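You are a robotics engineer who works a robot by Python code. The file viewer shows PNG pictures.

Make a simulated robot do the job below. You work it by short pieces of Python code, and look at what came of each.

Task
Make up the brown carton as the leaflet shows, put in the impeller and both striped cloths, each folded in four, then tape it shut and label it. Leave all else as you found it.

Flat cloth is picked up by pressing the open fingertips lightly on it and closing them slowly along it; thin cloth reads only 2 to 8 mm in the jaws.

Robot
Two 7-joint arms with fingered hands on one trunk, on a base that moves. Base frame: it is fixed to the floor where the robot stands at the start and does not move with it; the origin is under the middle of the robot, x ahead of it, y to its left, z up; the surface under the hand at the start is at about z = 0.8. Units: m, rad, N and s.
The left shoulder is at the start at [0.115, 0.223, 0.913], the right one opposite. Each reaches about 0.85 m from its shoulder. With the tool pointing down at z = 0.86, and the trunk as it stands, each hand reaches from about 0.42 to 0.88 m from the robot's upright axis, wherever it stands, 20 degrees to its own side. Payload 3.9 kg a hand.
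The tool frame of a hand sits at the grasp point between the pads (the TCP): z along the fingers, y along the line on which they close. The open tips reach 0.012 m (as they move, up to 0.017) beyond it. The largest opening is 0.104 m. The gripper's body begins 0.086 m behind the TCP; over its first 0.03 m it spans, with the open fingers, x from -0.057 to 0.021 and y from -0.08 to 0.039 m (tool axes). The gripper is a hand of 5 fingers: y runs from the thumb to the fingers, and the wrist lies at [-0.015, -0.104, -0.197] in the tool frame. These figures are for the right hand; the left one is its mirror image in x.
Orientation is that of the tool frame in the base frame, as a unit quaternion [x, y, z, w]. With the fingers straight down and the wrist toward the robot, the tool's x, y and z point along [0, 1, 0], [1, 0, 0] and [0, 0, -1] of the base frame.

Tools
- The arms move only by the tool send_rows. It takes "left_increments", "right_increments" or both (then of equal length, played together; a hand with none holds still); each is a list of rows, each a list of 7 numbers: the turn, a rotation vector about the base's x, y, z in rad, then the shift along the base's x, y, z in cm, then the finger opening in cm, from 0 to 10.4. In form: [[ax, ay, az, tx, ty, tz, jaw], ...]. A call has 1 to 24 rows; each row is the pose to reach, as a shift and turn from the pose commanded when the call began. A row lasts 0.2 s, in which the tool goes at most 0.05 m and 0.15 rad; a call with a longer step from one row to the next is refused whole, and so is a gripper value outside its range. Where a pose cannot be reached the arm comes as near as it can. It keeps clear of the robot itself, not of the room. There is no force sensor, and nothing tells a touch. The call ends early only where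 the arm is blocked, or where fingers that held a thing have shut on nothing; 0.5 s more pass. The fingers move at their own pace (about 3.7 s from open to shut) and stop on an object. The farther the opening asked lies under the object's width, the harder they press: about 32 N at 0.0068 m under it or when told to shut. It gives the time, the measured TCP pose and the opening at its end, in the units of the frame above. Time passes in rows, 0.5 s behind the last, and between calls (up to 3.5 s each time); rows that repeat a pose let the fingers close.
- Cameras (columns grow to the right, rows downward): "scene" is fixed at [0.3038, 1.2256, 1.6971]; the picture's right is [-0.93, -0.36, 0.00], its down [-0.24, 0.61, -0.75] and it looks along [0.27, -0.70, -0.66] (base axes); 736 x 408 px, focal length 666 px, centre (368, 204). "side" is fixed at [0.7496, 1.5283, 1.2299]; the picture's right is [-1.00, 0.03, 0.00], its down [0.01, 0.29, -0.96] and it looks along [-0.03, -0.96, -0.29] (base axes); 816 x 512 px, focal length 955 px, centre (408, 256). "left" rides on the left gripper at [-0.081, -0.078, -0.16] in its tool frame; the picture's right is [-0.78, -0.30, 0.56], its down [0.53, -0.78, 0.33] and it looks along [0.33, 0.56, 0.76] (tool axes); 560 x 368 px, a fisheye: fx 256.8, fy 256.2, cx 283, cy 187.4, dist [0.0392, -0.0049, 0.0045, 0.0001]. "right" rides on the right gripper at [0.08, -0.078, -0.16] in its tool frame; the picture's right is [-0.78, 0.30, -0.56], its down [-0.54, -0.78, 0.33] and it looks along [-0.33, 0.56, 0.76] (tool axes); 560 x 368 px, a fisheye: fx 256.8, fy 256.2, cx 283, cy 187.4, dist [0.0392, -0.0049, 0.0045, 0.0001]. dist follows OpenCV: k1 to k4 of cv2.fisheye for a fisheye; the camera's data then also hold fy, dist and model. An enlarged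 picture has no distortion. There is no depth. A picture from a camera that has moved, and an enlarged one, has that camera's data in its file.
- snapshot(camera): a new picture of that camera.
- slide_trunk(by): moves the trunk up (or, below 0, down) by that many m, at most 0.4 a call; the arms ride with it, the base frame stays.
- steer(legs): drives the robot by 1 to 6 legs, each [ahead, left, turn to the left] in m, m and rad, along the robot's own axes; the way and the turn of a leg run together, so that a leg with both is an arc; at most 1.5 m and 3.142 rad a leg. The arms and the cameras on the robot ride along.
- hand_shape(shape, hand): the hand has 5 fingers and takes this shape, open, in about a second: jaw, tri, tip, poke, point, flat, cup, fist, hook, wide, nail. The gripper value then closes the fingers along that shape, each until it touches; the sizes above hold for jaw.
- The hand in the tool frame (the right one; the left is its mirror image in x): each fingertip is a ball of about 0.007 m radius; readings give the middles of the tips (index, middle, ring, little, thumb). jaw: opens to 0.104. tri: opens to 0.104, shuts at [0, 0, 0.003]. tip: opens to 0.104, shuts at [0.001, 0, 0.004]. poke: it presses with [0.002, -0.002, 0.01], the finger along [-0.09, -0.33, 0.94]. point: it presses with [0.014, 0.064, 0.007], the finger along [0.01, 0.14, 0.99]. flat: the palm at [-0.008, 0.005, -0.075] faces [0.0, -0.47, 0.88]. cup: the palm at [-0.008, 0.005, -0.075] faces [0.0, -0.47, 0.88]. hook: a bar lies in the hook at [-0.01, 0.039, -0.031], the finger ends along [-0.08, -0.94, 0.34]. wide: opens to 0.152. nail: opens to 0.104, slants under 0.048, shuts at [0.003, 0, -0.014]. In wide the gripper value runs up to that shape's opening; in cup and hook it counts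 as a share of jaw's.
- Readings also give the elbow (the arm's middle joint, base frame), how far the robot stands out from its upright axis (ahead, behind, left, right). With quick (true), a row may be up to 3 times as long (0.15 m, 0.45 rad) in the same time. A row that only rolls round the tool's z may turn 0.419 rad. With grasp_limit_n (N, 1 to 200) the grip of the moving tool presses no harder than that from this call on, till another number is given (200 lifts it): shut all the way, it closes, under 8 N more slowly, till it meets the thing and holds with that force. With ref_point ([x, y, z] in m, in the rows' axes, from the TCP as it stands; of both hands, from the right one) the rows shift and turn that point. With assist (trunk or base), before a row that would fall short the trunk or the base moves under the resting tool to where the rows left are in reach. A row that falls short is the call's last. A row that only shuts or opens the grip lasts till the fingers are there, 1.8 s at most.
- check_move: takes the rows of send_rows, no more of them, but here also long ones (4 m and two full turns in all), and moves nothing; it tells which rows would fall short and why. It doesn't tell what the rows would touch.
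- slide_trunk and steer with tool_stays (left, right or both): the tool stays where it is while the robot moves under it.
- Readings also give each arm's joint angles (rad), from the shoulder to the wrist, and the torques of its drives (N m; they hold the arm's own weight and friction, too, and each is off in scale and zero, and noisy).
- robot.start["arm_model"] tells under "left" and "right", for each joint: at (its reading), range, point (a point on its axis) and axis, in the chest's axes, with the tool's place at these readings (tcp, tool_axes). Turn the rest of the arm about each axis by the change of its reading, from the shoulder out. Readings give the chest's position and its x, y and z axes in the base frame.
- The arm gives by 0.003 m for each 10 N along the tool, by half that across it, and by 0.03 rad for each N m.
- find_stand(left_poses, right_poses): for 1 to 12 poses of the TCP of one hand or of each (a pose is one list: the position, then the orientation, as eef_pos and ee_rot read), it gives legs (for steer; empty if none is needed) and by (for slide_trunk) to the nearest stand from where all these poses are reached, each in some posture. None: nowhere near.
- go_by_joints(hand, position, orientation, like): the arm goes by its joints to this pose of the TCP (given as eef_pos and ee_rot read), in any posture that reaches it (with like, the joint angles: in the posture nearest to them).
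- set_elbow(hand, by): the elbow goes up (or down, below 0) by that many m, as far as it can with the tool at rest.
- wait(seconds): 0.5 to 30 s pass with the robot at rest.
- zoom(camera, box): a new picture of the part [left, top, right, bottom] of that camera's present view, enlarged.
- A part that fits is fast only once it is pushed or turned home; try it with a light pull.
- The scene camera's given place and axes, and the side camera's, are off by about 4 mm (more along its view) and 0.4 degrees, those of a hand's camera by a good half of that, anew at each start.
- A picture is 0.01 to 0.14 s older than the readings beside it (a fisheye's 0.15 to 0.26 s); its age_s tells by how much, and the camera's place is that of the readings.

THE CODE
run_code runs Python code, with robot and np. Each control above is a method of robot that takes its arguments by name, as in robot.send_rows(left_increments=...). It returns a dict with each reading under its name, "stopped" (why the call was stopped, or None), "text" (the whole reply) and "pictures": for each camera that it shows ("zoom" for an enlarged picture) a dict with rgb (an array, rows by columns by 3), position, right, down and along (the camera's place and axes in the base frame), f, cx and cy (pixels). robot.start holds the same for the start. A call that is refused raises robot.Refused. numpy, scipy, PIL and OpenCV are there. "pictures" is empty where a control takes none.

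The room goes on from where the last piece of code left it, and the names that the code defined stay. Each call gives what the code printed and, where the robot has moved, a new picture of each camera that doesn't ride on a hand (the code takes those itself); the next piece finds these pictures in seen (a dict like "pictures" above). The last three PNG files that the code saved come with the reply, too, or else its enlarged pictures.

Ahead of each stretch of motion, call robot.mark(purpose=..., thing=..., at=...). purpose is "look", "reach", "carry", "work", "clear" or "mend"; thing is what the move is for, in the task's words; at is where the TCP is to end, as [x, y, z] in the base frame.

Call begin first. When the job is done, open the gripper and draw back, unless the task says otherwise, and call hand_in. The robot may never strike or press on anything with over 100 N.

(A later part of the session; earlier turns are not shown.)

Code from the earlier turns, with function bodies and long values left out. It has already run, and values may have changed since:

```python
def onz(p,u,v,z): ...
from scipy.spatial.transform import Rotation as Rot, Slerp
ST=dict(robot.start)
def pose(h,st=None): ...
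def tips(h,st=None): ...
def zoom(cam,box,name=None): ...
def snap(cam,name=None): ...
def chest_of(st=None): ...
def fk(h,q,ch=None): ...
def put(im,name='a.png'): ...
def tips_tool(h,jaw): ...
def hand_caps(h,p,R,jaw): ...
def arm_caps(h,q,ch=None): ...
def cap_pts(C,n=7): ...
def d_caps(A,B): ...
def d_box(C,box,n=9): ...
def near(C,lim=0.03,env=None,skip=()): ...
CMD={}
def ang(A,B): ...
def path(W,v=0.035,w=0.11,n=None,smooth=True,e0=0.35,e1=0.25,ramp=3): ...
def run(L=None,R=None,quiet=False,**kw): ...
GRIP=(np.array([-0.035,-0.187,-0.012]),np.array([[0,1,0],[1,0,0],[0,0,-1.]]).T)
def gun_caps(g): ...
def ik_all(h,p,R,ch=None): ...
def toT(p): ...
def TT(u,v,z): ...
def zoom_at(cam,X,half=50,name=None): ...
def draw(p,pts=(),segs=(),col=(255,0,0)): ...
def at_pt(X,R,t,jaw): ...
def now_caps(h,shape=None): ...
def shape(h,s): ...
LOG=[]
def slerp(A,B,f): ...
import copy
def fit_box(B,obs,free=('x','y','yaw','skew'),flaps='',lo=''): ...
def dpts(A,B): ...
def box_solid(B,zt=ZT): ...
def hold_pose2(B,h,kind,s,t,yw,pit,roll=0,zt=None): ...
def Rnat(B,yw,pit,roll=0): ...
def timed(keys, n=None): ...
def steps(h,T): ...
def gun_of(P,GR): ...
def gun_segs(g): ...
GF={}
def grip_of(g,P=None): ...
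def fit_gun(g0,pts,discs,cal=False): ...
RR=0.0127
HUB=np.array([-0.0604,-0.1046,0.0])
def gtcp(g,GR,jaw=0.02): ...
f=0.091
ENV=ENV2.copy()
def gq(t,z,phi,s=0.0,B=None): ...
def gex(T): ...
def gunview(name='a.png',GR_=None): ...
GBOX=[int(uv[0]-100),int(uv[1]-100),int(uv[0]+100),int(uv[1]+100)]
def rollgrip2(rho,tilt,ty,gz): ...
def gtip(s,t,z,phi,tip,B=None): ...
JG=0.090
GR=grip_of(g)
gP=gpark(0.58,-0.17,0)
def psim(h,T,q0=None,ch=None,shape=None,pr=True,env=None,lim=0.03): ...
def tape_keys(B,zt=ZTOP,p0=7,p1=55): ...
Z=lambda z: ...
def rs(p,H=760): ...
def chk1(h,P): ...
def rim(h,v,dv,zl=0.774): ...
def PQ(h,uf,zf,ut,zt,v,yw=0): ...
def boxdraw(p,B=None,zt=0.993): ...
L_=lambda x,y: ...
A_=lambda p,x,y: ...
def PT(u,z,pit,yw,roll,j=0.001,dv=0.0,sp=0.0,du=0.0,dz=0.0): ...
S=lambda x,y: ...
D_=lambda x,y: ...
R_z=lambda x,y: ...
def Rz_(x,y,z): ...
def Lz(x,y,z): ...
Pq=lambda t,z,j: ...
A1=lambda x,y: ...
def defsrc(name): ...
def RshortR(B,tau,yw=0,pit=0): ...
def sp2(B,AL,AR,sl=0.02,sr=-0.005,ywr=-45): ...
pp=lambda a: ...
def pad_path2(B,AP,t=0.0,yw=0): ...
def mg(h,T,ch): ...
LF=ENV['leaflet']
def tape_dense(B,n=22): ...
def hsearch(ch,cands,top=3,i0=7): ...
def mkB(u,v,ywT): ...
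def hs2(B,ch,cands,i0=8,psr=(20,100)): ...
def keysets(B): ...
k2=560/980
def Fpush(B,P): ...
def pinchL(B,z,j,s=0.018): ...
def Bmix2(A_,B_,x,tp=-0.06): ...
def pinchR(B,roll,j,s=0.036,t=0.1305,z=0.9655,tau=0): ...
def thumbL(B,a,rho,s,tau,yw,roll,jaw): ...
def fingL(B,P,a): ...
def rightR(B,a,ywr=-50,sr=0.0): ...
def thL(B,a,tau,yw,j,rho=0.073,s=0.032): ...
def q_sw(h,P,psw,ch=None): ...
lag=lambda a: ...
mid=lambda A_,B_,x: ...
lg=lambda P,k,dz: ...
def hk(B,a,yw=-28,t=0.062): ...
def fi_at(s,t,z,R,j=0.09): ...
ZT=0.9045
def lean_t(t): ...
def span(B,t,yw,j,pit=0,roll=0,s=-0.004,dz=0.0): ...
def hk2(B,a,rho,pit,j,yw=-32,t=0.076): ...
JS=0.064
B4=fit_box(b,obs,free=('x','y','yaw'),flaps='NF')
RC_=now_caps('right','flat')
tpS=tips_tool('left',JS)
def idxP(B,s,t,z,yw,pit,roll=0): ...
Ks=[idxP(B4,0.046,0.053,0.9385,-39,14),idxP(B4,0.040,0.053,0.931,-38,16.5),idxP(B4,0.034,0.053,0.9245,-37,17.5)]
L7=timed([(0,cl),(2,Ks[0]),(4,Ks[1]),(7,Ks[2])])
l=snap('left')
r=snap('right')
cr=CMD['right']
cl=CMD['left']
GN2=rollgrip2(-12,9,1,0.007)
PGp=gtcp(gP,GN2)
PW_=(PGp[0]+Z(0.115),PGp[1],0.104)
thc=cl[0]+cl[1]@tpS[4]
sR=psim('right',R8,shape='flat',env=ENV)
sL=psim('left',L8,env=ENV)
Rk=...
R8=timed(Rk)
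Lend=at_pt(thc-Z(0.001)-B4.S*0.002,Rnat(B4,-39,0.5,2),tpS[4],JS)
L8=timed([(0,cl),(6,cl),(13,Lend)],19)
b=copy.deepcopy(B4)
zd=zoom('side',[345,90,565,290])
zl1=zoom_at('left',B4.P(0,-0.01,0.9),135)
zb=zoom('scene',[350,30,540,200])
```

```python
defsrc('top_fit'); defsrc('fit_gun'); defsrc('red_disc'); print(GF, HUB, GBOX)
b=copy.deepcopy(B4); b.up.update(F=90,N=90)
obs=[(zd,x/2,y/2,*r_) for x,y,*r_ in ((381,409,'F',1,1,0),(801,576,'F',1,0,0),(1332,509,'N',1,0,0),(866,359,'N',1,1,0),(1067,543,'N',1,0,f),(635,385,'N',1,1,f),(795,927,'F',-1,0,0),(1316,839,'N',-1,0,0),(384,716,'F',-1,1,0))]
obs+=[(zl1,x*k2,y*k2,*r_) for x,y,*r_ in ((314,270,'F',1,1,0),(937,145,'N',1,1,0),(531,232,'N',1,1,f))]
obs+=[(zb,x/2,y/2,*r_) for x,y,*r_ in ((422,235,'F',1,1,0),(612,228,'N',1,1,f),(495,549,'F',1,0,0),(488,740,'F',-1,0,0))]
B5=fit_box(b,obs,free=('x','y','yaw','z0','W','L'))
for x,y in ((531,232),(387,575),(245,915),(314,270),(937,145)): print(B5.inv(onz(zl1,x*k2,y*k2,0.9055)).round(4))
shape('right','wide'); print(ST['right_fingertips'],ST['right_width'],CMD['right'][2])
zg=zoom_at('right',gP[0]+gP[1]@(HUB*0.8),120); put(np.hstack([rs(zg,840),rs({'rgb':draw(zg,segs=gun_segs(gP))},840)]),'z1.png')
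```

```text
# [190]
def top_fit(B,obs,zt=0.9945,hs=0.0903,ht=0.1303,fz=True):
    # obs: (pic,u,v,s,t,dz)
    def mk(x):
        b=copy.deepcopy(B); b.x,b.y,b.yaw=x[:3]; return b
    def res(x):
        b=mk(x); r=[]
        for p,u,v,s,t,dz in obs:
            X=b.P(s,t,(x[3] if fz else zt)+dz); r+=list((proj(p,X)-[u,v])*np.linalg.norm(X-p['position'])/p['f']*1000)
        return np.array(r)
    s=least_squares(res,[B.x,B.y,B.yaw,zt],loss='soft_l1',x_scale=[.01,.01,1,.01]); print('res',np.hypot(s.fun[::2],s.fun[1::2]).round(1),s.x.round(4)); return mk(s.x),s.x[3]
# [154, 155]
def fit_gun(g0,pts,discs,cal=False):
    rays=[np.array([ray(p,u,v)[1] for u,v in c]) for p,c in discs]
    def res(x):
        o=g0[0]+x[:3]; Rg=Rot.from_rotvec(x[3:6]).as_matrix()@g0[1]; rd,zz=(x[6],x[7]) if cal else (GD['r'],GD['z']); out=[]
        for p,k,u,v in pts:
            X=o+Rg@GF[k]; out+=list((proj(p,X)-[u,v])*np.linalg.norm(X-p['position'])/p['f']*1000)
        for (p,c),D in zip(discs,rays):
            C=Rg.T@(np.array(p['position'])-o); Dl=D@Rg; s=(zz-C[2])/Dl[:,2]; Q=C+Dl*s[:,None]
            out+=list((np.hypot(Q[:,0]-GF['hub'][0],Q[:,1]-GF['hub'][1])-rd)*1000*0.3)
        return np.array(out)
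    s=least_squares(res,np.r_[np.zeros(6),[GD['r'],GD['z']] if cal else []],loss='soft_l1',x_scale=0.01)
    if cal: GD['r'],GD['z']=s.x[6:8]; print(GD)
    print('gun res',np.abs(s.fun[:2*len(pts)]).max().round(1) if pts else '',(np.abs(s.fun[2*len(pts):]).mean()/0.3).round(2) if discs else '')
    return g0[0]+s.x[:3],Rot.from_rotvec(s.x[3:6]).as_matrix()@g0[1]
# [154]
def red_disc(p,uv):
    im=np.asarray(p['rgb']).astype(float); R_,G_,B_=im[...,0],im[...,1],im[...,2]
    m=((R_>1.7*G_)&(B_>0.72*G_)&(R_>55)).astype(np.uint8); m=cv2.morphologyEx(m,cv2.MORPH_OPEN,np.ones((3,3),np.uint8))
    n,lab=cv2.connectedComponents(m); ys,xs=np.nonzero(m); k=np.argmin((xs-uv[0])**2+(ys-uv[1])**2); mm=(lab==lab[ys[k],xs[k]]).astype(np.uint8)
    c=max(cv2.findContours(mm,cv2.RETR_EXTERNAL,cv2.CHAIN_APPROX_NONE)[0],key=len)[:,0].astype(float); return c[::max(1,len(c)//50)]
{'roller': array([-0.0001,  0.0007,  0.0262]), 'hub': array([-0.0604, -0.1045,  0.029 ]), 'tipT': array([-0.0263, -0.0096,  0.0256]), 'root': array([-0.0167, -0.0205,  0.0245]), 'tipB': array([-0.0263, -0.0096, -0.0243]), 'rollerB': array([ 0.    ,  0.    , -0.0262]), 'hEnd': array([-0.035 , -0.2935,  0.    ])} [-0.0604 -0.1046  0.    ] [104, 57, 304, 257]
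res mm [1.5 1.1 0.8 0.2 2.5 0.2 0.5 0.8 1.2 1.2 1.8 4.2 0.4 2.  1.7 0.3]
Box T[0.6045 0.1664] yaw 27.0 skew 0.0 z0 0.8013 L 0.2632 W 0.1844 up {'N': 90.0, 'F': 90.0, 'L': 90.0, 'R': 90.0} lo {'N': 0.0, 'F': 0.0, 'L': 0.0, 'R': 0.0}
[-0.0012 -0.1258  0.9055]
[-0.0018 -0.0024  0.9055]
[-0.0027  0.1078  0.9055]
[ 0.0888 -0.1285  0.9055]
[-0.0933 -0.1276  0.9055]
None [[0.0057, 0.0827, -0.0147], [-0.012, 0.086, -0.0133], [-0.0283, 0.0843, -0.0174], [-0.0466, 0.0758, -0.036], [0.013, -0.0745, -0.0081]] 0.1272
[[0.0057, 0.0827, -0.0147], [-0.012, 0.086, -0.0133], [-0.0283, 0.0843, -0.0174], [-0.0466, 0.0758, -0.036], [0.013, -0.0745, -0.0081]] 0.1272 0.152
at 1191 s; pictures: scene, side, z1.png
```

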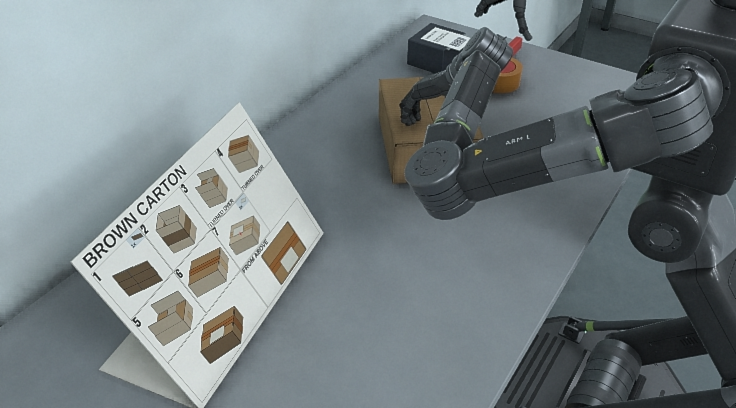

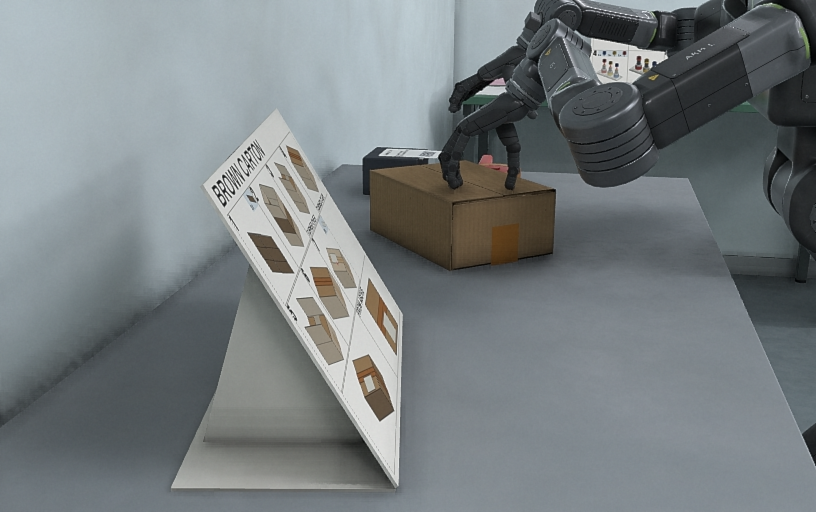

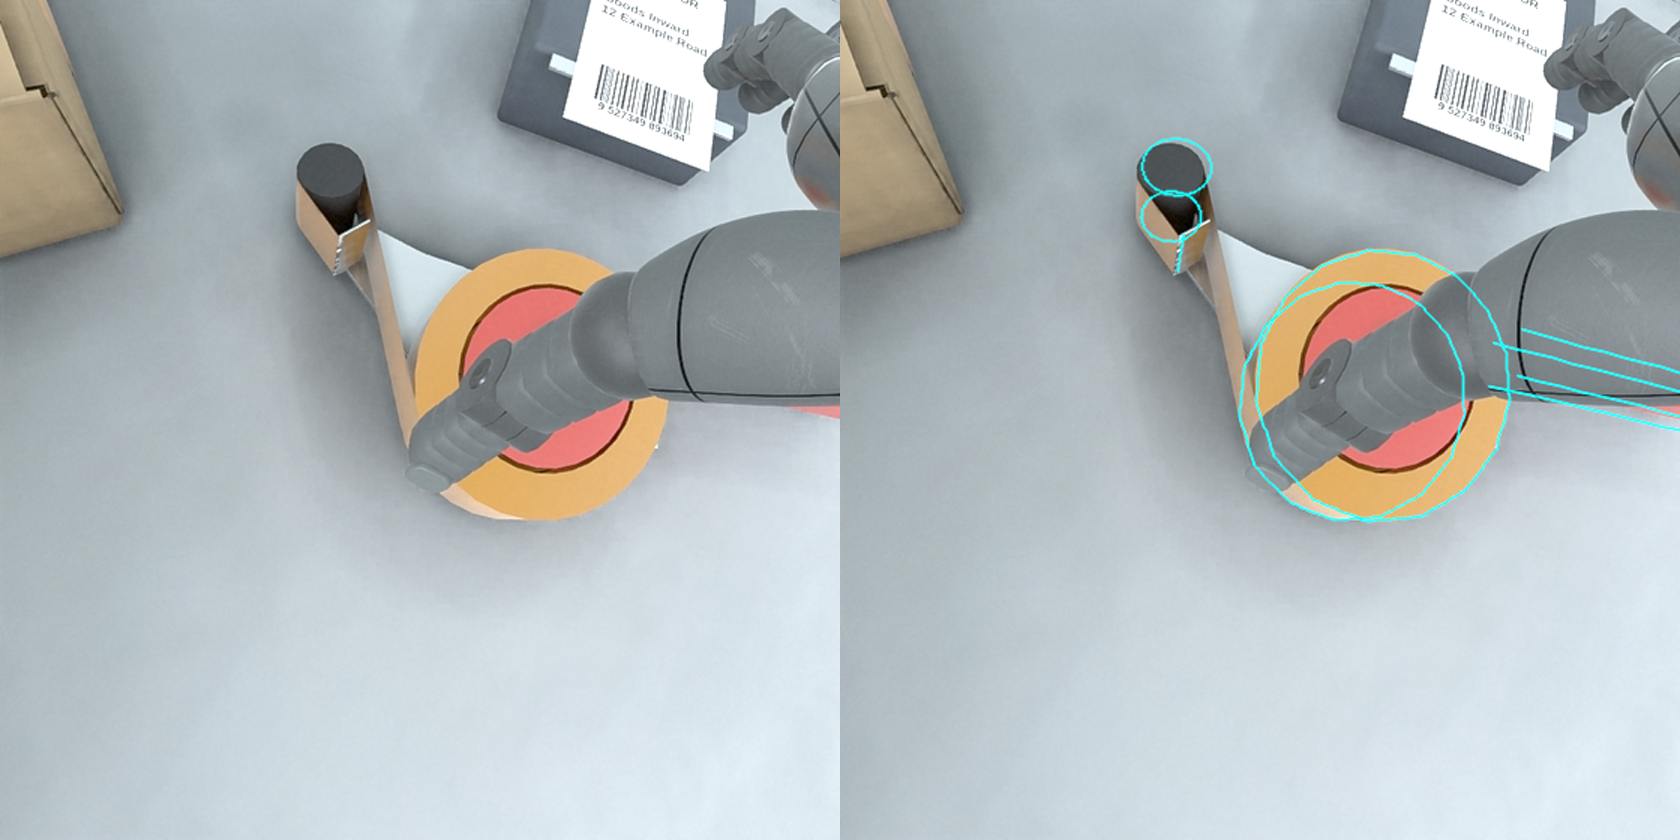

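```python
gPm=fit_gun(gP,[(zg,'roller',331/1.5,172/1.5),(zg,'tipT',340/1.5,236/1.5),(zg,'root',369/1.5,220/1.5),(zg,'tipB',336/1.5,273/1.5)],[(zg,np.array([(462,372),(470,335),(492,303),(520,288),(550,286),(578,293),(500,456),(530,470),(565,470),(595,456),(618,432),(631,405)])/1.5)])
print('gun shift hub',toT(gPm[0]+gPm[1]@HUB-gP[0]-gP[1]@HUB).round(4),np.degrees(Rot.from_matrix(gPm[1]@gP[1].T).as_rotvec()).round(1))
BP=copy.deepcopy(B5); c_=B5.P(-0.001,0.0005,0); BP.x,BP.y=c_[0],c_[1]; BP.yaw+=0.15; BP.L,BP.W=0.2595,0.180; ZT=0.9055; BU=BP
PG=gtcp(gP,GN2); PG=(PG[0]-Z(0.003)-PG[1][:,1]*0.001,PG[1],0.135); GRe=grip_of(gP,PG[:2]); print('old GR',GR[0].round(4),Rot.from_matrix(GR[1]@GRIP[1].T).as_euler('xyz',degrees=True).round(1))
Rdn=timed([(0,CMD['right']),(3,(PG[0]+Z(0.06),PG[1],0.135)),(8,PG)])
s0=psim('right',Rdn,shape='wide',env=ENV)
for ph in (-120,-129,-138): print(ph,np.degrees(ang(gtip(0,0,1,ph,90)[1],gP[1])).round(1))
print('hub in box',BP.inv(gP[0]+gP[1]@HUB).round(3))
gg=lambda *a: gtcp(gtip(*a),GR,JG)
tW=0.1315
PS0=gq(-tW-RR-0.012,ZT-0.05,8); hb=BP.inv(gun_of(PS0,GR)[0]+gun_of(PS0,GR)[1]@HUB); print('start hub',hb.round(3))
TU=timed([(0,(PG[0],PG[1],JG)),(4,(PG[0]+Z(0.045),PG[1],JG)),(11,gg(-0.20,-0.26,0.945,-90,72)),(18,gg(-0.12,-0.27,0.985,-48,42)),(25,gg(-0.04,-0.245,0.995,-12,12)),(31,PS0)])
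TD=path(tape_keys(BP,ZT),n=40,smooth=False)
sU=psim('right',TU,q0=s0[-1][0],shape='wide',env=ENV); print(steps('right',[CMD['right']]) if 0 else '',round(max(ang(a[1],b_[1]) for a,b_ in zip(TU,TU[1:])),3))
LC=now_caps('left'); bs=box_solid(BP,ZT)
print('gun env',{k:min(near(e,0.06,ENV).get(k,9) for e in gex(TU)[3:]) for k in ('table','block','wall') if k in ENV},'box',min(d_box(a[1]+e,bs) for a,e in zip(sU,gex(TU))).round(3),'left',min(d_caps(a[1]+e,LC) for a,e in zip(sU,gex(TU))).round(3))
print(np.array([a[0] for a in sU[::5]]).round(2))
sT=psim('right',TD,q0=sU[-1][0],shape='wide',env=ENV); print(np.array([np.r_[a[0],fk('right',a[0])[2][3][2]] for a in sT[::5]+sT[-1:]]).round(2)); print(list(ENV))
```

```text
gun res 1.8 0.69
gun shift hub [ 0.0004 -0.0004  0.0013] [-2.7 -0.2  0.4]
grip pos [-0.0599 -0.0976  0.0051] rot xyz [  9.   1. -12.]
old GR [-0.0599 -0.0984  0.0071] [  9.8   1.6 -10.1]
right n 8 ikerr 0.0000 margin 0.58 (J4 row 0) elbow z min 1.061 q [ 0.56  1.1  -0.78  1.81  0.74 -0.96  0.95] {'block': (0.02, 4), 'gunroll': (-0.009, 7), 'gunhandle': (0.024, 7)}
-120 9.4
-129 0.4
-138 8.6
hub in box [-0.232 -0.245  0.83 ]
start hub [ 0.    -0.201  0.967]
right n 31 ikerr 0.0000 margin 0.12 (J7 row 30) elbow z min 0.993 q [ 0.81  0.43 -0.29  0.94  1.94 -1.37 -2.88] {'block': (0.02, 0), 'gunroll': (-0.008, 0), 'gunhandle': (0.027, 0)}
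 0.148
gun env {'table': 0.043, 'block': 0.047, 'wall': 9} box 0.013 left 0.151
[[ 0.56  1.11 -0.77  1.82  0.75 -0.97  0.95]
 [ 0.64  1.18 -0.72  1.88  0.93 -0.98  0.81]
 [ 0.66  1.17 -0.62  1.6   1.79 -0.82 -0.41]
 [ 0.71  0.91 -0.42  1.29  2.08 -1.09 -1.3 ]
 [ 0.84  0.66 -0.35  0.98  2.1  -1.36 -2.01]
 [ 0.89  0.51 -0.31  0.85  2.04 -1.45 -2.57]
 [ 0.81  0.43 -0.29  0.94  1.94 -1.37 -2.88]]
right n 40 ikerr 0.0000 margin 0.17 (J7 row 0) elbow z min 0.921 q [ 0.54  0.32 -0.96  2.13  0.66 -0.89 -1.83] {}
[[ 0.78  0.43 -0.28  1.01  1.94 -1.35 -2.83  0.99]
 [ 0.77  0.47 -0.29  1.29  1.85 -1.28 -2.65  0.99]
 [ 0.66  0.49 -0.36  1.65  1.66 -1.13 -2.48  0.97]
 [ 0.63  0.48 -0.5   1.93  1.36 -1.04 -2.27  0.96]
 [ 0.64  0.4  -0.69  2.12  0.99 -1.08 -2.04  0.95]
 [ 0.66  0.24 -0.9   2.22  0.62 -1.23 -1.87  0.94]
 [ 0.59  0.23 -1.06  2.17  0.4  -1.16 -1.88  0.92]
 [ 0.54  0.29 -1.    2.14  0.55 -0.98 -1.85  0.92]
 [ 0.54  0.32 -0.96  2.13  0.66 -0.89 -1.83  0.92]]
['table', 'wall', 'leaflet', 'stand', 'block', 'gunroll', 'gunhandle']
at 1191 s; pictures: none, as the robot has not moved
```

```python
def lean_t(t): return np.interp(t,[-0.13,-0.10,-0.05,0,0.06,0.12],[14,16,22,30,40,49])
def tkeys(B,p1=55):
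    w=0.1315; zt=ZT
    K_=[(-w-RR,zt-0.05,11),(-w-RR,zt-0.025,12),(-w-RR*0.7,zt+RR*0.7,13)]+[(t,zt+RR,lean_t(t)) for t in np.arange(-0.12,0.121,0.02)]+[(w+RR+0.005,zt+RR,p1-3),(w+RR+0.005,zt,p1-1),(w+RR,zt-0.02,p1),(w+RR,zt-0.055,p1),(w+0.016,zt-0.055,45),(w+0.018,zt-0.055,34),(w+0.042,zt-0.045,42)]
    return K_,[gq(t,z,ph,0.0,B) for t,z,ph in K_]
K_,TD=tkeys(BP); TDd=path(TD,n=46,smooth=False)
PS0=gq(-tW-RR-0.012,ZT-0.05,11); TU=timed([(0,(PG[0],PG[1],JG)),(4,(PG[0]+Z(0.045),PG[1],JG)),(11,gg(-0.20,-0.26,0.945,-90,72)),(18,gg(-0.12,-0.27,0.985,-48,42)),(25,gg(-0.04,-0.245,0.995,-11,12)),(31,PS0)])
sU=psim('right',TU,q0=s0[-1][0],shape='wide',pr=False); sT=psim('right',TDd,q0=sU[-1][0],shape='wide')
RCs=[hand_caps('right',P[0],P[1],0.104)+arm_caps('right',a[0],chest_of())+e for P,a,e in zip(TDd,sT,gex(TDd))]
tt_=[float(BP.inv(gun_of(P,GR)[0])[1]) for P in TDd]
print([(round(t,3),round(float(d_caps(C,LC)),3)) for t,C in zip(tt_,RCs) if -0.08<t<0.02])
i0=[i for i,t in enumerate(tt_) if t>-0.04][0]
RP=np.vstack([cap_pts(C,4) for C in RCs[i0:]]); ch=chest_of(); out=[]
for pit in (35,42,50,57,64):
  for t in (-0.01,0.02,0.05,0.08):
    for yw in (-125,-118,-111,-104,-97):
      for roll in (8,-4,-16,-28):
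        P=hold_pose2(BP,'left','jaw',0.070,t,yw,pit,roll,ZT); sol=ik_all('left',P[0],P[1],ch)
        if sol is None: continue
        C=hand_caps('left',P[0],P[1],0.0); dh=dpts(cap_pts(C,4),RP)
        if dh<0.018 or d_box(C[10:],bs)<0.012: continue
        Qs,ms,el,ps=sol
        for k in np.where((Qs[:,5]<0)&(ms>0.2)&(ps>25)&(ps<95))[0][::2]:
            A=arm_caps('left',Qs[k],ch); da=min(dpts(cap_pts(A,5),RP),d_box(A,LF))
            out.append((round(float(min(dh,da)),3),round(float(dh),3),round(float(da),3),pit,t,yw,roll,int(ps[k]),round(float(ms[k]),2),Qs[k].round(2).tolist()))
out.sort(key=lambda x:(-x[0],-x[2]))
for o in out[:14]: print(o)
print(ST['left_joint angles'])
```

```text
right n 46 ikerr 0.0000 margin 0.17 (J7 row 0) elbow z min 0.921 q [ 0.57  0.27 -1.03  2.16  0.53 -0.99 -1.79] {}
[(-0.079, 0.083), (-0.067, 0.069), (-0.055, 0.055), (-0.043, 0.041), (-0.031, 0.028), (-0.02, 0.016), (-0.008, 0.004), (0.003, -0.008), (0.015, -0.017)]
(0.034, 0.034, 0.069, 64, 0.08, -111, -28, 42, 0.45, [0.45, 0.49, -0.45, 1.29, 2.41, -0.93, -1.25])
(0.034, 0.034, 0.067, 64, 0.08, -111, -28, 29, 0.67, [0.41, 0.37, -0.26, 1.29, 2.19, -1.03, -1.14])
(0.033, 0.033, 0.069, 57, 0.08, -111, -28, 54, 0.37, [0.58, 0.6, -0.66, 1.3, 2.5, -0.88, -1.23])
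(0.033, 0.033, 0.067, 57, 0.08, -111, -28, 42, 0.6, [0.5, 0.5, -0.45, 1.3, 2.26, -0.97, -1.11])
(0.033, 0.033, 0.066, 57, 0.05, -111, -28, 54, 0.34, [0.66, 0.55, -0.73, 1.23, 2.52, -0.85, -1.25])
(0.033, 0.033, 0.065, 57, 0.08, -111, -28, 29, 0.79, [0.45, 0.38, -0.26, 1.3, 2.05, -1.08, -1.02])
(0.033, 0.033, 0.064, 57, 0.05, -111, -28, 42, 0.58, [0.58, 0.46, -0.52, 1.23, 2.28, -0.94, -1.13])
(0.033, 0.033, 0.058, 57, 0.05, -111, -28, 29, 0.75, [0.53, 0.35, -0.33, 1.23, 2.07, -1.04, -1.05])
(0.033, 0.033, 0.052, 57, 0.02, -111, -28, 42, 0.56, [0.65, 0.4, -0.59, 1.13, 2.31, -0.92, -1.17])
(0.033, 0.033, 0.051, 57, 0.02, -111, -28, 54, 0.31, [0.73, 0.49, -0.8, 1.13, 2.55, -0.84, -1.28])
(0.033, 0.033, 0.048, 64, 0.08, -118, -28, 54, 0.22, [0.62, 0.55, -0.69, 1.15, 2.64, -1.03, -1.35])
(0.033, 0.033, 0.046, 57, 0.02, -111, -28, 29, 0.71, [0.6, 0.31, -0.39, 1.13, 2.08, -1.01, -1.08])
(0.033, 0.033, 0.046, 64, 0.02, -118, -28, 42, 0.4, [0.7, 0.36, -0.61, 0.96, 2.47, -1.07, -1.32])
(0.033, 0.033, 0.046, 64, 0.05, -118, -28, 42, 0.42, [0.62, 0.42, -0.55, 1.07, 2.44, -1.08, -1.28])
[1.052, 0.443, -1.222, 1.972, 0.494, -1.686, 1.25]
at 1191 s; pictures: none, as the robot has not moved
```

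```python
Rdn=timed([(0,CMD['right']),(3,(PG[0]+Z(0.06),PG[1],0.135)),(8,PG)])
print(near(hand_caps('right',PG[0],PG[1],'wide'),0.05,{'block':ENV['block'],'table':ENV['table']}), chk1('right',Rdn))
robot.mark(purpose='reach',thing='tape gun',at=PG[0].tolist())
try:
    run(None,Rdn,quiet=True)
    tt=((tips('right')-gP[0])@gP[1]-HUB); print(tt.round(4),np.hypot(tt[:,0],tt[:,1]).round(4),(pose('right')[0]-PG[0]).round(4))
    assert np.abs(pose('right')[0]-PG[0]).max()<0.003
    run(None,[(PG[0],PG[1],JG)]*2)
except RuntimeError as e: print('stop',e)
tt=((tips('right')-gP[0])@gP[1]-HUB); print(tt.round(4),np.hypot(tt[:,0],tt[:,1]).round(4))
G_=grip_of(gP); z,g_=gunview(GR_=G_)
```

```text
{'block': 0.02, 'table': 0.037} every row is in reach
[[ 0.0741 -0.0032  0.0113]
 [ 0.0698 -0.0204  0.0078]
 [ 0.0686 -0.0362  0.009 ]
 [ 0.0594 -0.0538  0.0257]
 [-0.0718  0.022   0.0138]] [0.0742 0.0727 0.0775 0.0802 0.0751] [-0.0001  0.0002 -0.0001]
left p [0.5952 0.1065 0.9158] err mm [-2.1 -3.2 12. ] deg [-0.6  0.   0. ] w 0.0616 q [1.052, 0.442, -1.222, 1.97, 0.494, -1.688, 1.248]
right p [ 0.5323 -0.2826  0.8371] err mm [-0.1  0.4  2. ] deg [-0.  -0.6  0.1] w 0.1064 q [0.565, 1.121, -0.796, 1.827, 0.742, -0.942, 0.967]
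[[ 0.0627  0.0013  0.0051]
 [ 0.0538 -0.0141  0.0009]
 [ 0.0469 -0.0306  0.0024]
 [ 0.0394 -0.0459  0.0146]
 [-0.0572  0.0207  0.0064]] [0.0627 0.0556 0.056  0.0605 0.0608]
grip pos [-0.0601 -0.0973  0.0071] rot xyz [  9.2   0.5 -11.9]
at 1195 s; pictures: scene, side, a.png
```

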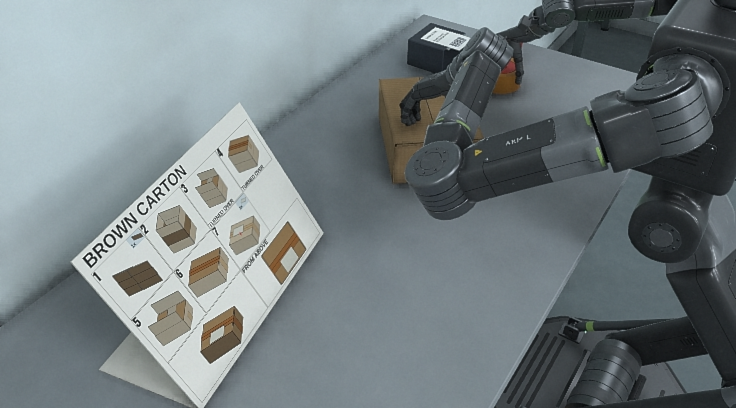

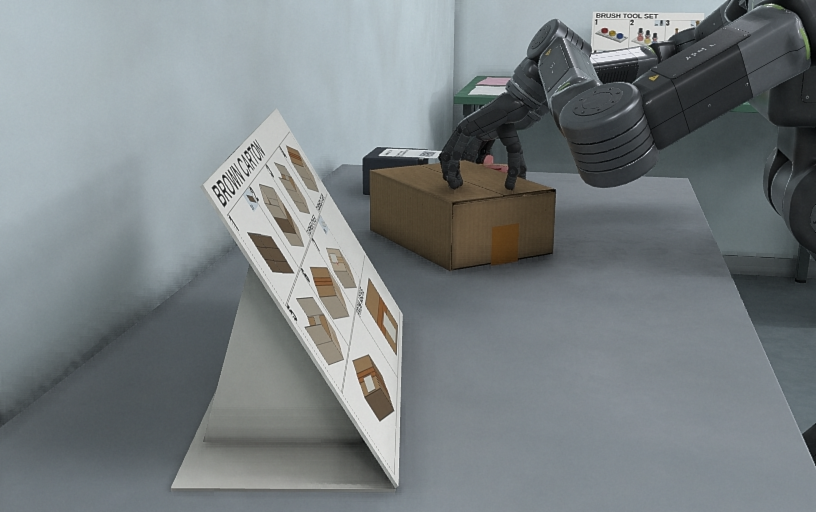

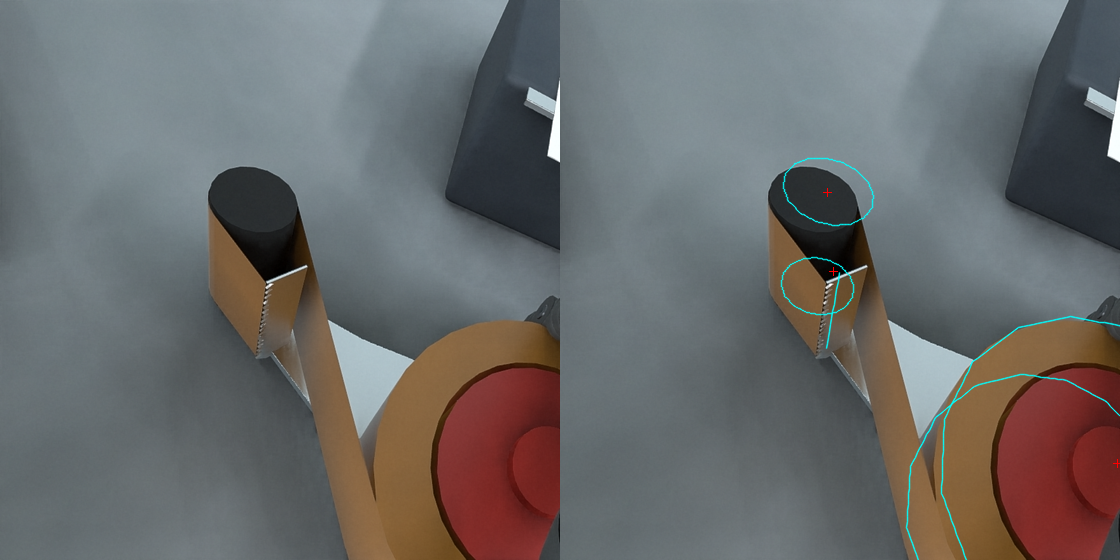

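```python
robot.mark(purpose='carry',thing='tape gun',at=PS0[0].tolist())
try: run(None,TU[:4])
except RuntimeError as e: print('stop',e)
z,g_=gunview(GR_=G_); print(LOG[-1]['right_joint torques'])
zs=zoom('scene',[440,0,580,120]); put(rs(zs,612),'z1.png')
```

```text
left p [0.5957 0.1062 0.9158] err mm [-1.6 -3.5 12. ] deg [-0.6  0.   0. ] w 0.0616 q [1.054, 0.443, -1.222, 1.974, 0.494, -1.688, 1.248]
right p [ 0.5324 -0.283   0.8798] err mm [-0.  -0.  -0.3] deg [ 0.2 -0.1  0.1] w 0.0976 q [0.628, 1.157, -0.759, 1.888, 0.827, -1.04, 0.944]
[12.38, 8.69, 8.1, 2.29, -0.66, 1.04, 0.14]
at 1196 s; pictures: scene, side, a.png, z1.png
```

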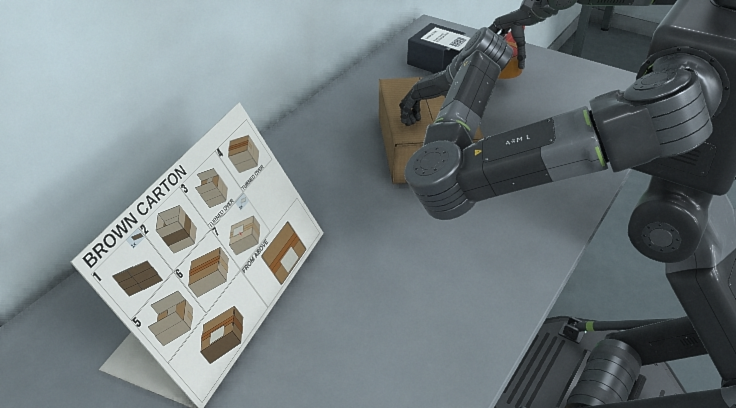

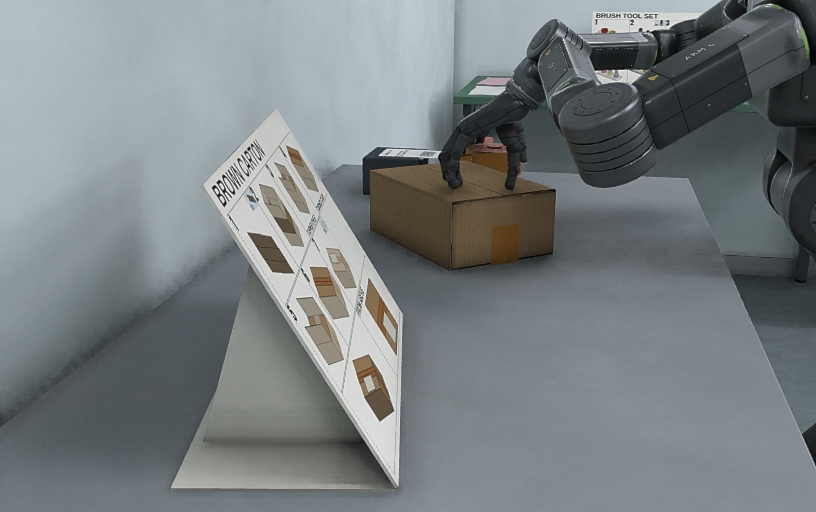

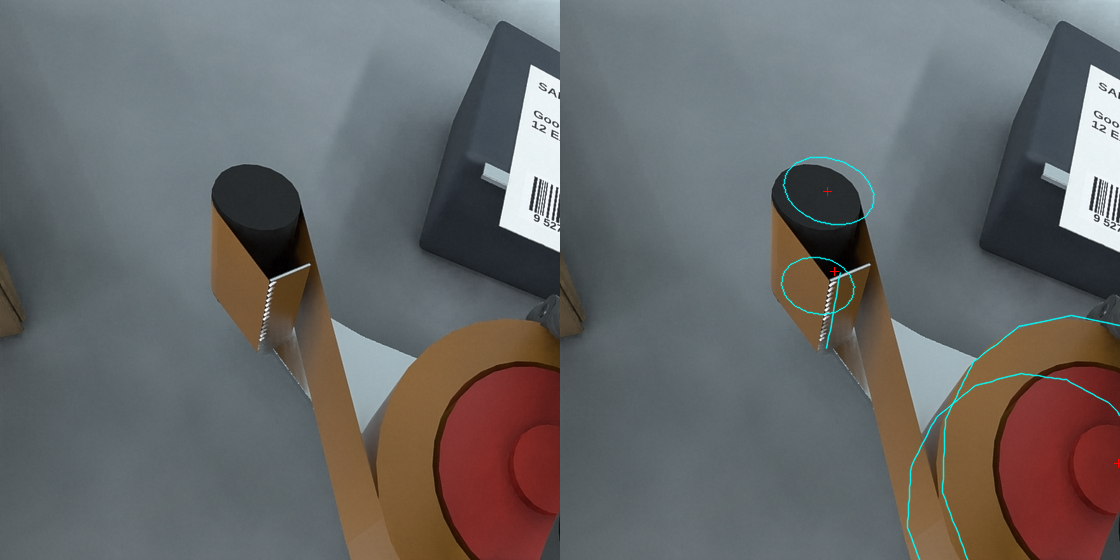

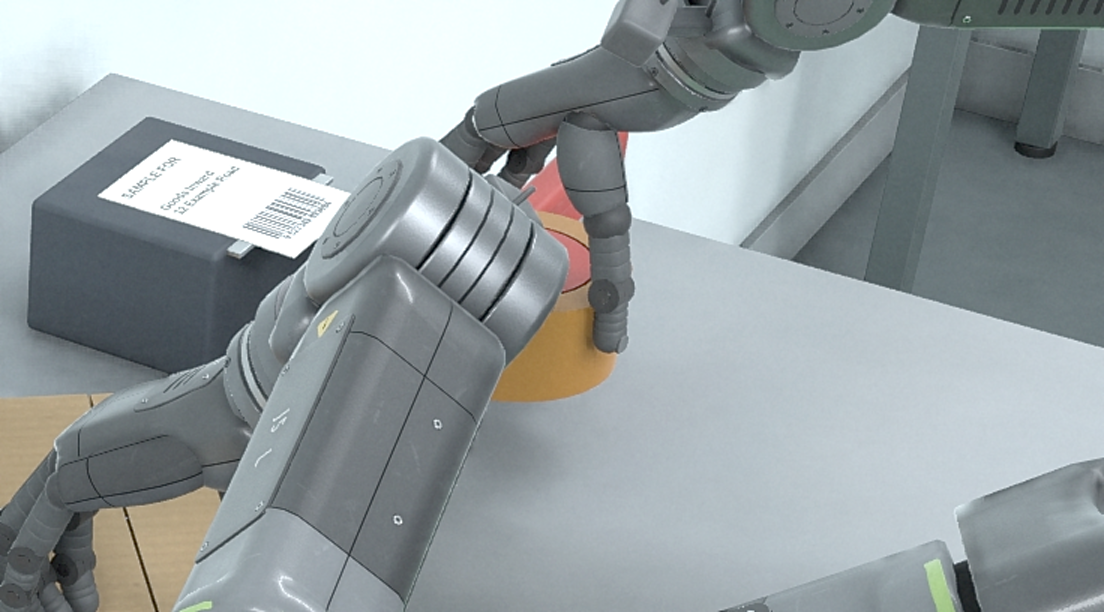

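```python
c=np.array([(440,466),(446,425),(465,392),(492,372),(522,364),(552,366),(446,505),(460,535),(474,552)],float)
g=fit_gun(g_,[(z,'roller',256,197),(z,'tipT',271,281),(z,'root',310,265),(z,'tipB',260,350),(z,'hub',552,467)],[(z,c)])
GRold=GR; GR=grip_of(g); tt=((tips('right')-g[0])@g[1]-HUB); print(tt.round(4),np.hypot(tt[:,0],tt[:,1]).round(4))
PS0=gq(-tW-RR-0.014,ZT-0.05,11)
TU2=timed([(0,CMD['right']),(8,gg(-0.20,-0.26,0.945,-90,72)),(15,gg(-0.12,-0.27,0.985,-48,42)),(22,gg(-0.04,-0.245,0.995,-11,12)),(28,PS0)])
sU=psim('right',TU2,shape='wide',env={k:ENV[k] for k in ('table','block','wall')}); print(steps('right',TU2))
print('gun env',{k:min(near(e,0.09,ENV).get(k,9) for e in gex(TU2)) for k in ('table','block','wall')},'box',[round(float(d_box(a[1]+e,bs)),3) for a,e in zip(sU,gex(TU2))][14:])
print(chk1('right',TU2[:24]),chk1('right',TU2[1::2]))
```

```text
gun res 1.6 0.47
grip pos [-0.0603 -0.0974  0.0092] rot xyz [  9.2   3.6 -13.5]
[[ 0.0649 -0.0014  0.0061]
 [ 0.0546 -0.016  -0.0002]
 [ 0.0466 -0.0336  0.0012]
 [ 0.0386 -0.0483  0.014 ]
 [-0.0577  0.0213  0.0121]] [0.0649 0.0569 0.0574 0.0618 0.0615]
right n 28 ikerr 0.0000 margin 0.16 (J7 row 27) elbow z min 0.983 q [ 0.76  0.44 -0.28  1.03  1.94 -1.31 -2.85] {'block': (0.024, 0)}
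(np.float64(0.015), np.float64(0.135))
gun env {'table': 0.043, 'block': 0.041, 'wall': 9} box [0.053, 0.042, 0.033, 0.026, 0.023, 0.023, 0.023, 0.023, 0.023, 0.021, 0.019, 0.017, 0.016, 0.015]
every row is in reach every row is in reach
at 1196 s; pictures: scene, side
```

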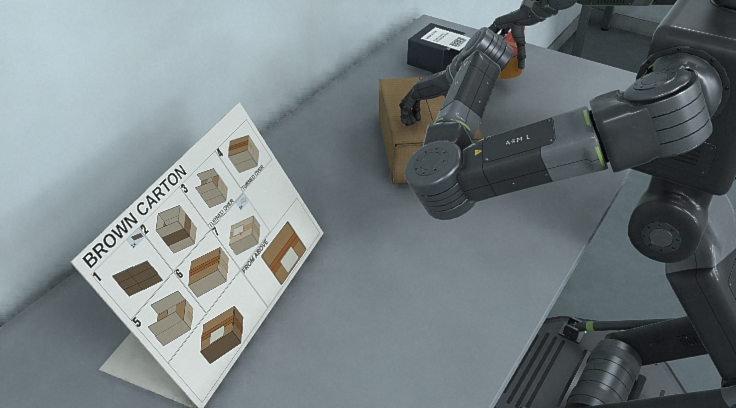

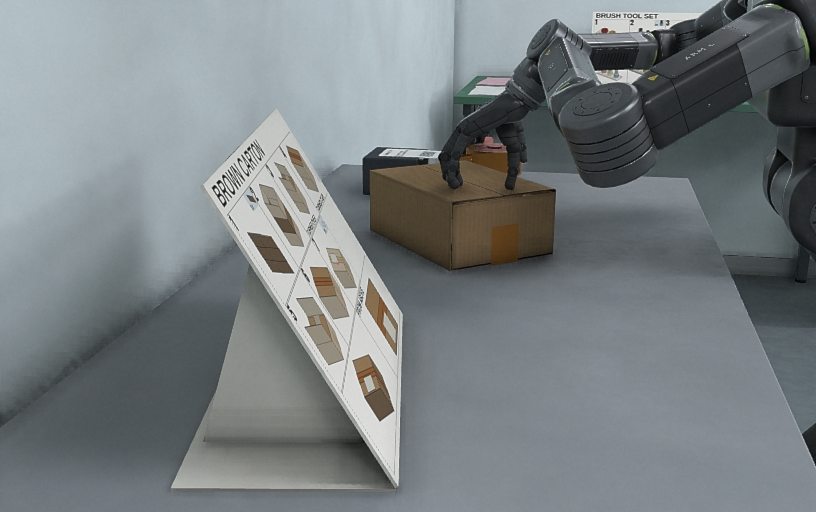

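```python
TU2=timed([(0,CMD['right']),(8,gg(-0.20,-0.265,0.945,-90,72)),(15,gg(-0.12,-0.28,0.985,-48,42)),(22,gg(-0.04,-0.255,0.995,-11,12)),(28,PS0)])
try: run(None,TU2)
except RuntimeError as e: print('stop',e)
z,g_=gunview(); print(BP.inv(g_[0]).round(4))
zl1=zoom_at('left',BP.P(0,-0.16,0.94),75); zd=zoom_at('side',BP.P(0,-0.17,0.96),70); zb=zoom_at('scene',BP.P(0,-0.17,0.93),60)
put(np.hstack([rs({'rgb':draw(zl1,segs=gun_segs(g_))},700),rs({'rgb':draw(zd,segs=gun_segs(g_))},700)]),'z1.png'); put(rs({'rgb':draw(zb,segs=gun_segs(g_))},612),'z2.png')
```

```text
left p [0.5962 0.1061 0.9157] err mm [-1.1 -3.6 11.9] deg [-0.6  0.   0. ] w 0.0616 q [1.054, 0.442, -1.222, 1.972, 0.492, -1.689, 1.25]
right p [ 0.7072 -0.1471  0.9625] err mm [-0.2  0.3 -0.2] deg [0.1 0.2 0.2] w 0.0964 q [0.766, 0.49, -0.365, 1.042, 2.032, -1.272, -2.859]
[-0.0004 -0.1574  0.8555]
at 1204 s; pictures: scene, side, a.png, z1.png, z2.png
```

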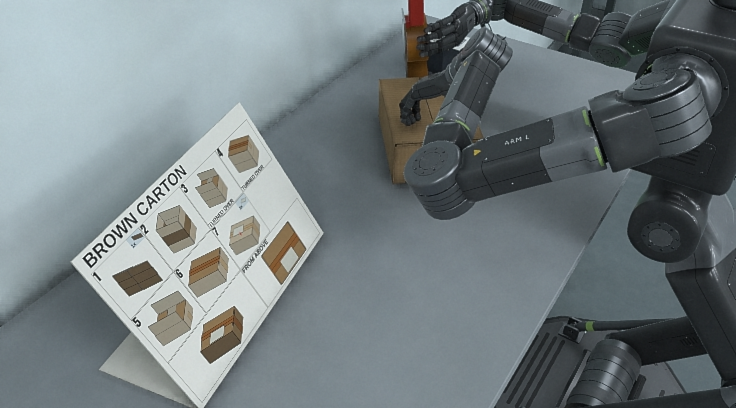

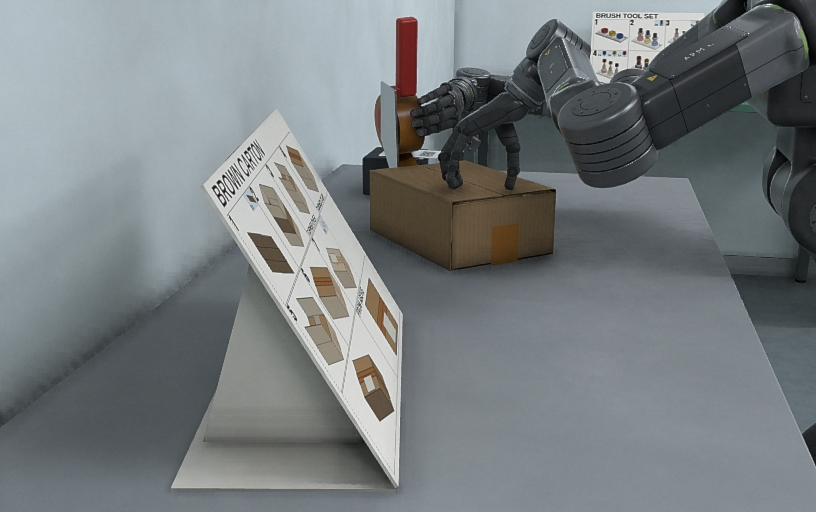

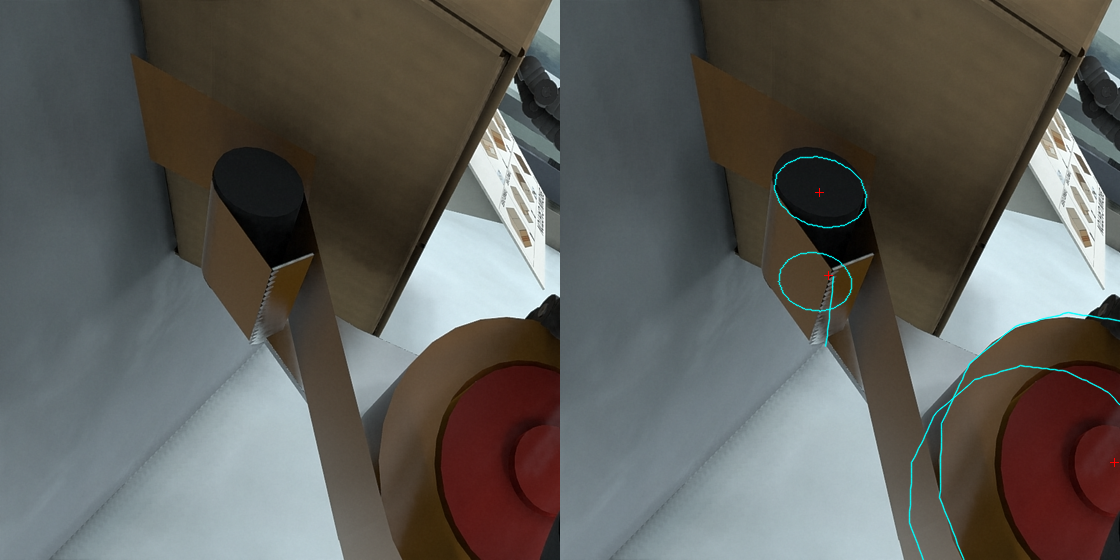

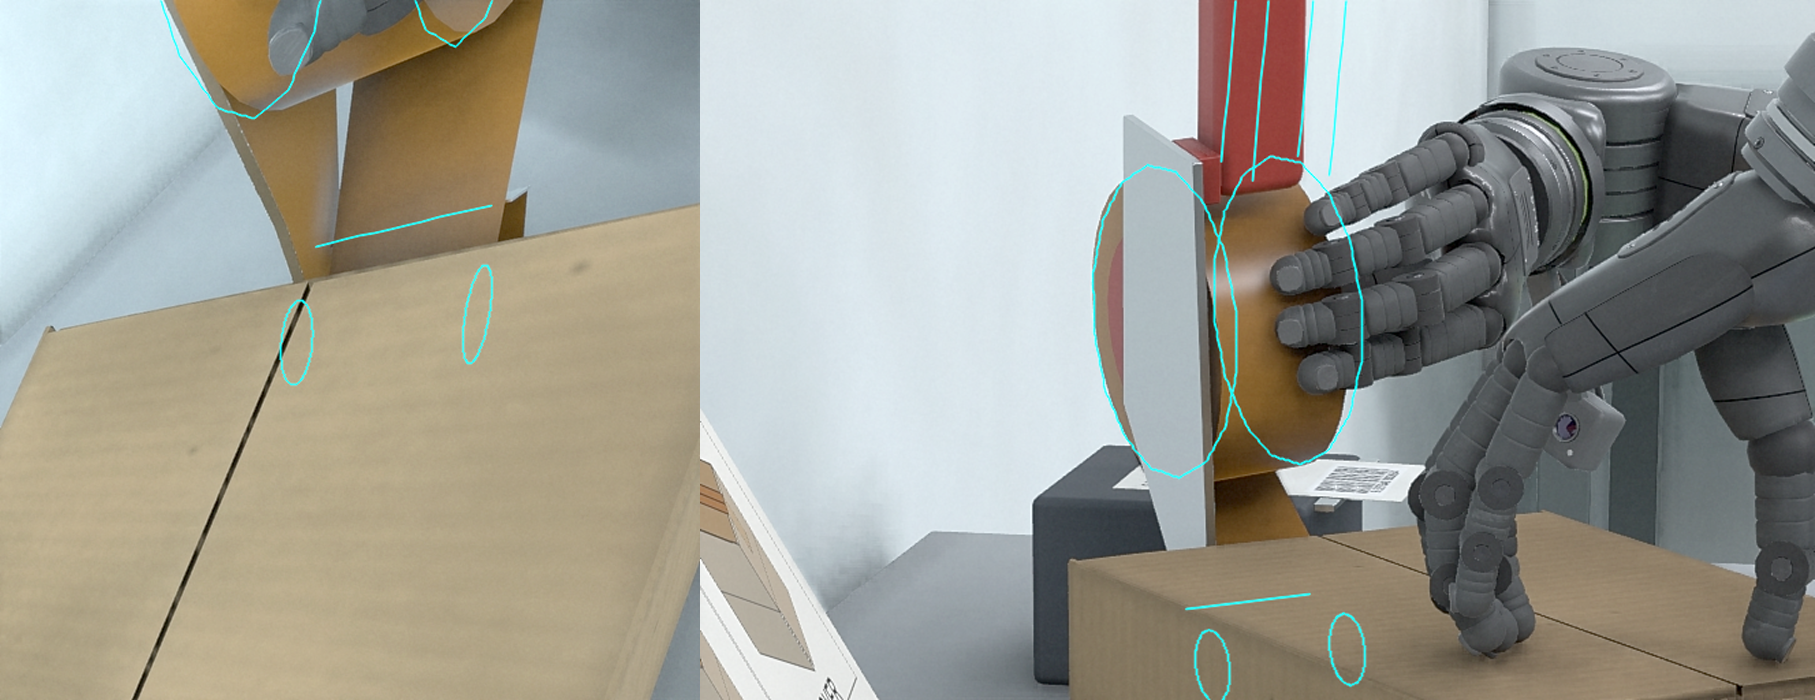

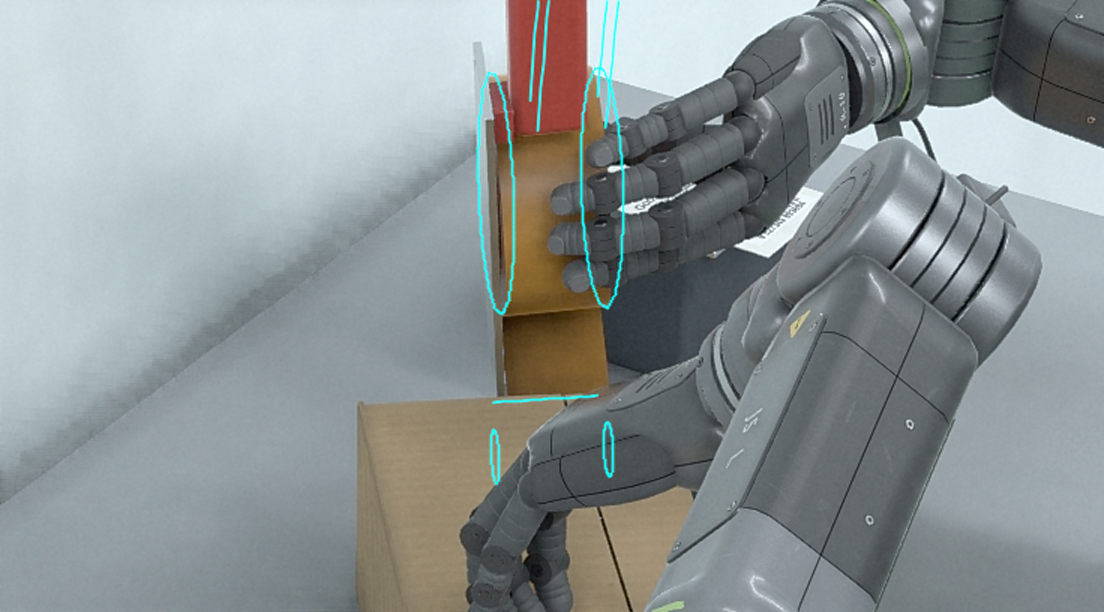

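```python
zh=zoom('side',[370,8,450,68]); zl2=zoom_at('left',g_[0]+g_[1]@np.array([-0.04,-0.15,0]),120)
put(np.hstack([rs(zh,700),rs(zl2,700)]),'z1.png'); defsrc('gun_segs')
```

```text
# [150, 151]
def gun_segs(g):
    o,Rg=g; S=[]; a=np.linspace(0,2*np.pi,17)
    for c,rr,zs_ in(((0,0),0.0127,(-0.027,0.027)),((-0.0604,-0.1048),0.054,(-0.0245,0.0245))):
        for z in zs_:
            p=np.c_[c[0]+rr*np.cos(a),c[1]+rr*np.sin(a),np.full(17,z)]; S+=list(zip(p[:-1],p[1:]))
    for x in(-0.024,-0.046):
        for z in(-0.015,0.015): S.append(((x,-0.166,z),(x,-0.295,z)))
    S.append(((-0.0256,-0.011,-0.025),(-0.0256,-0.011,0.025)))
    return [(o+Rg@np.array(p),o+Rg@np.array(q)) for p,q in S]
at 1204 s; pictures: z1.png
```

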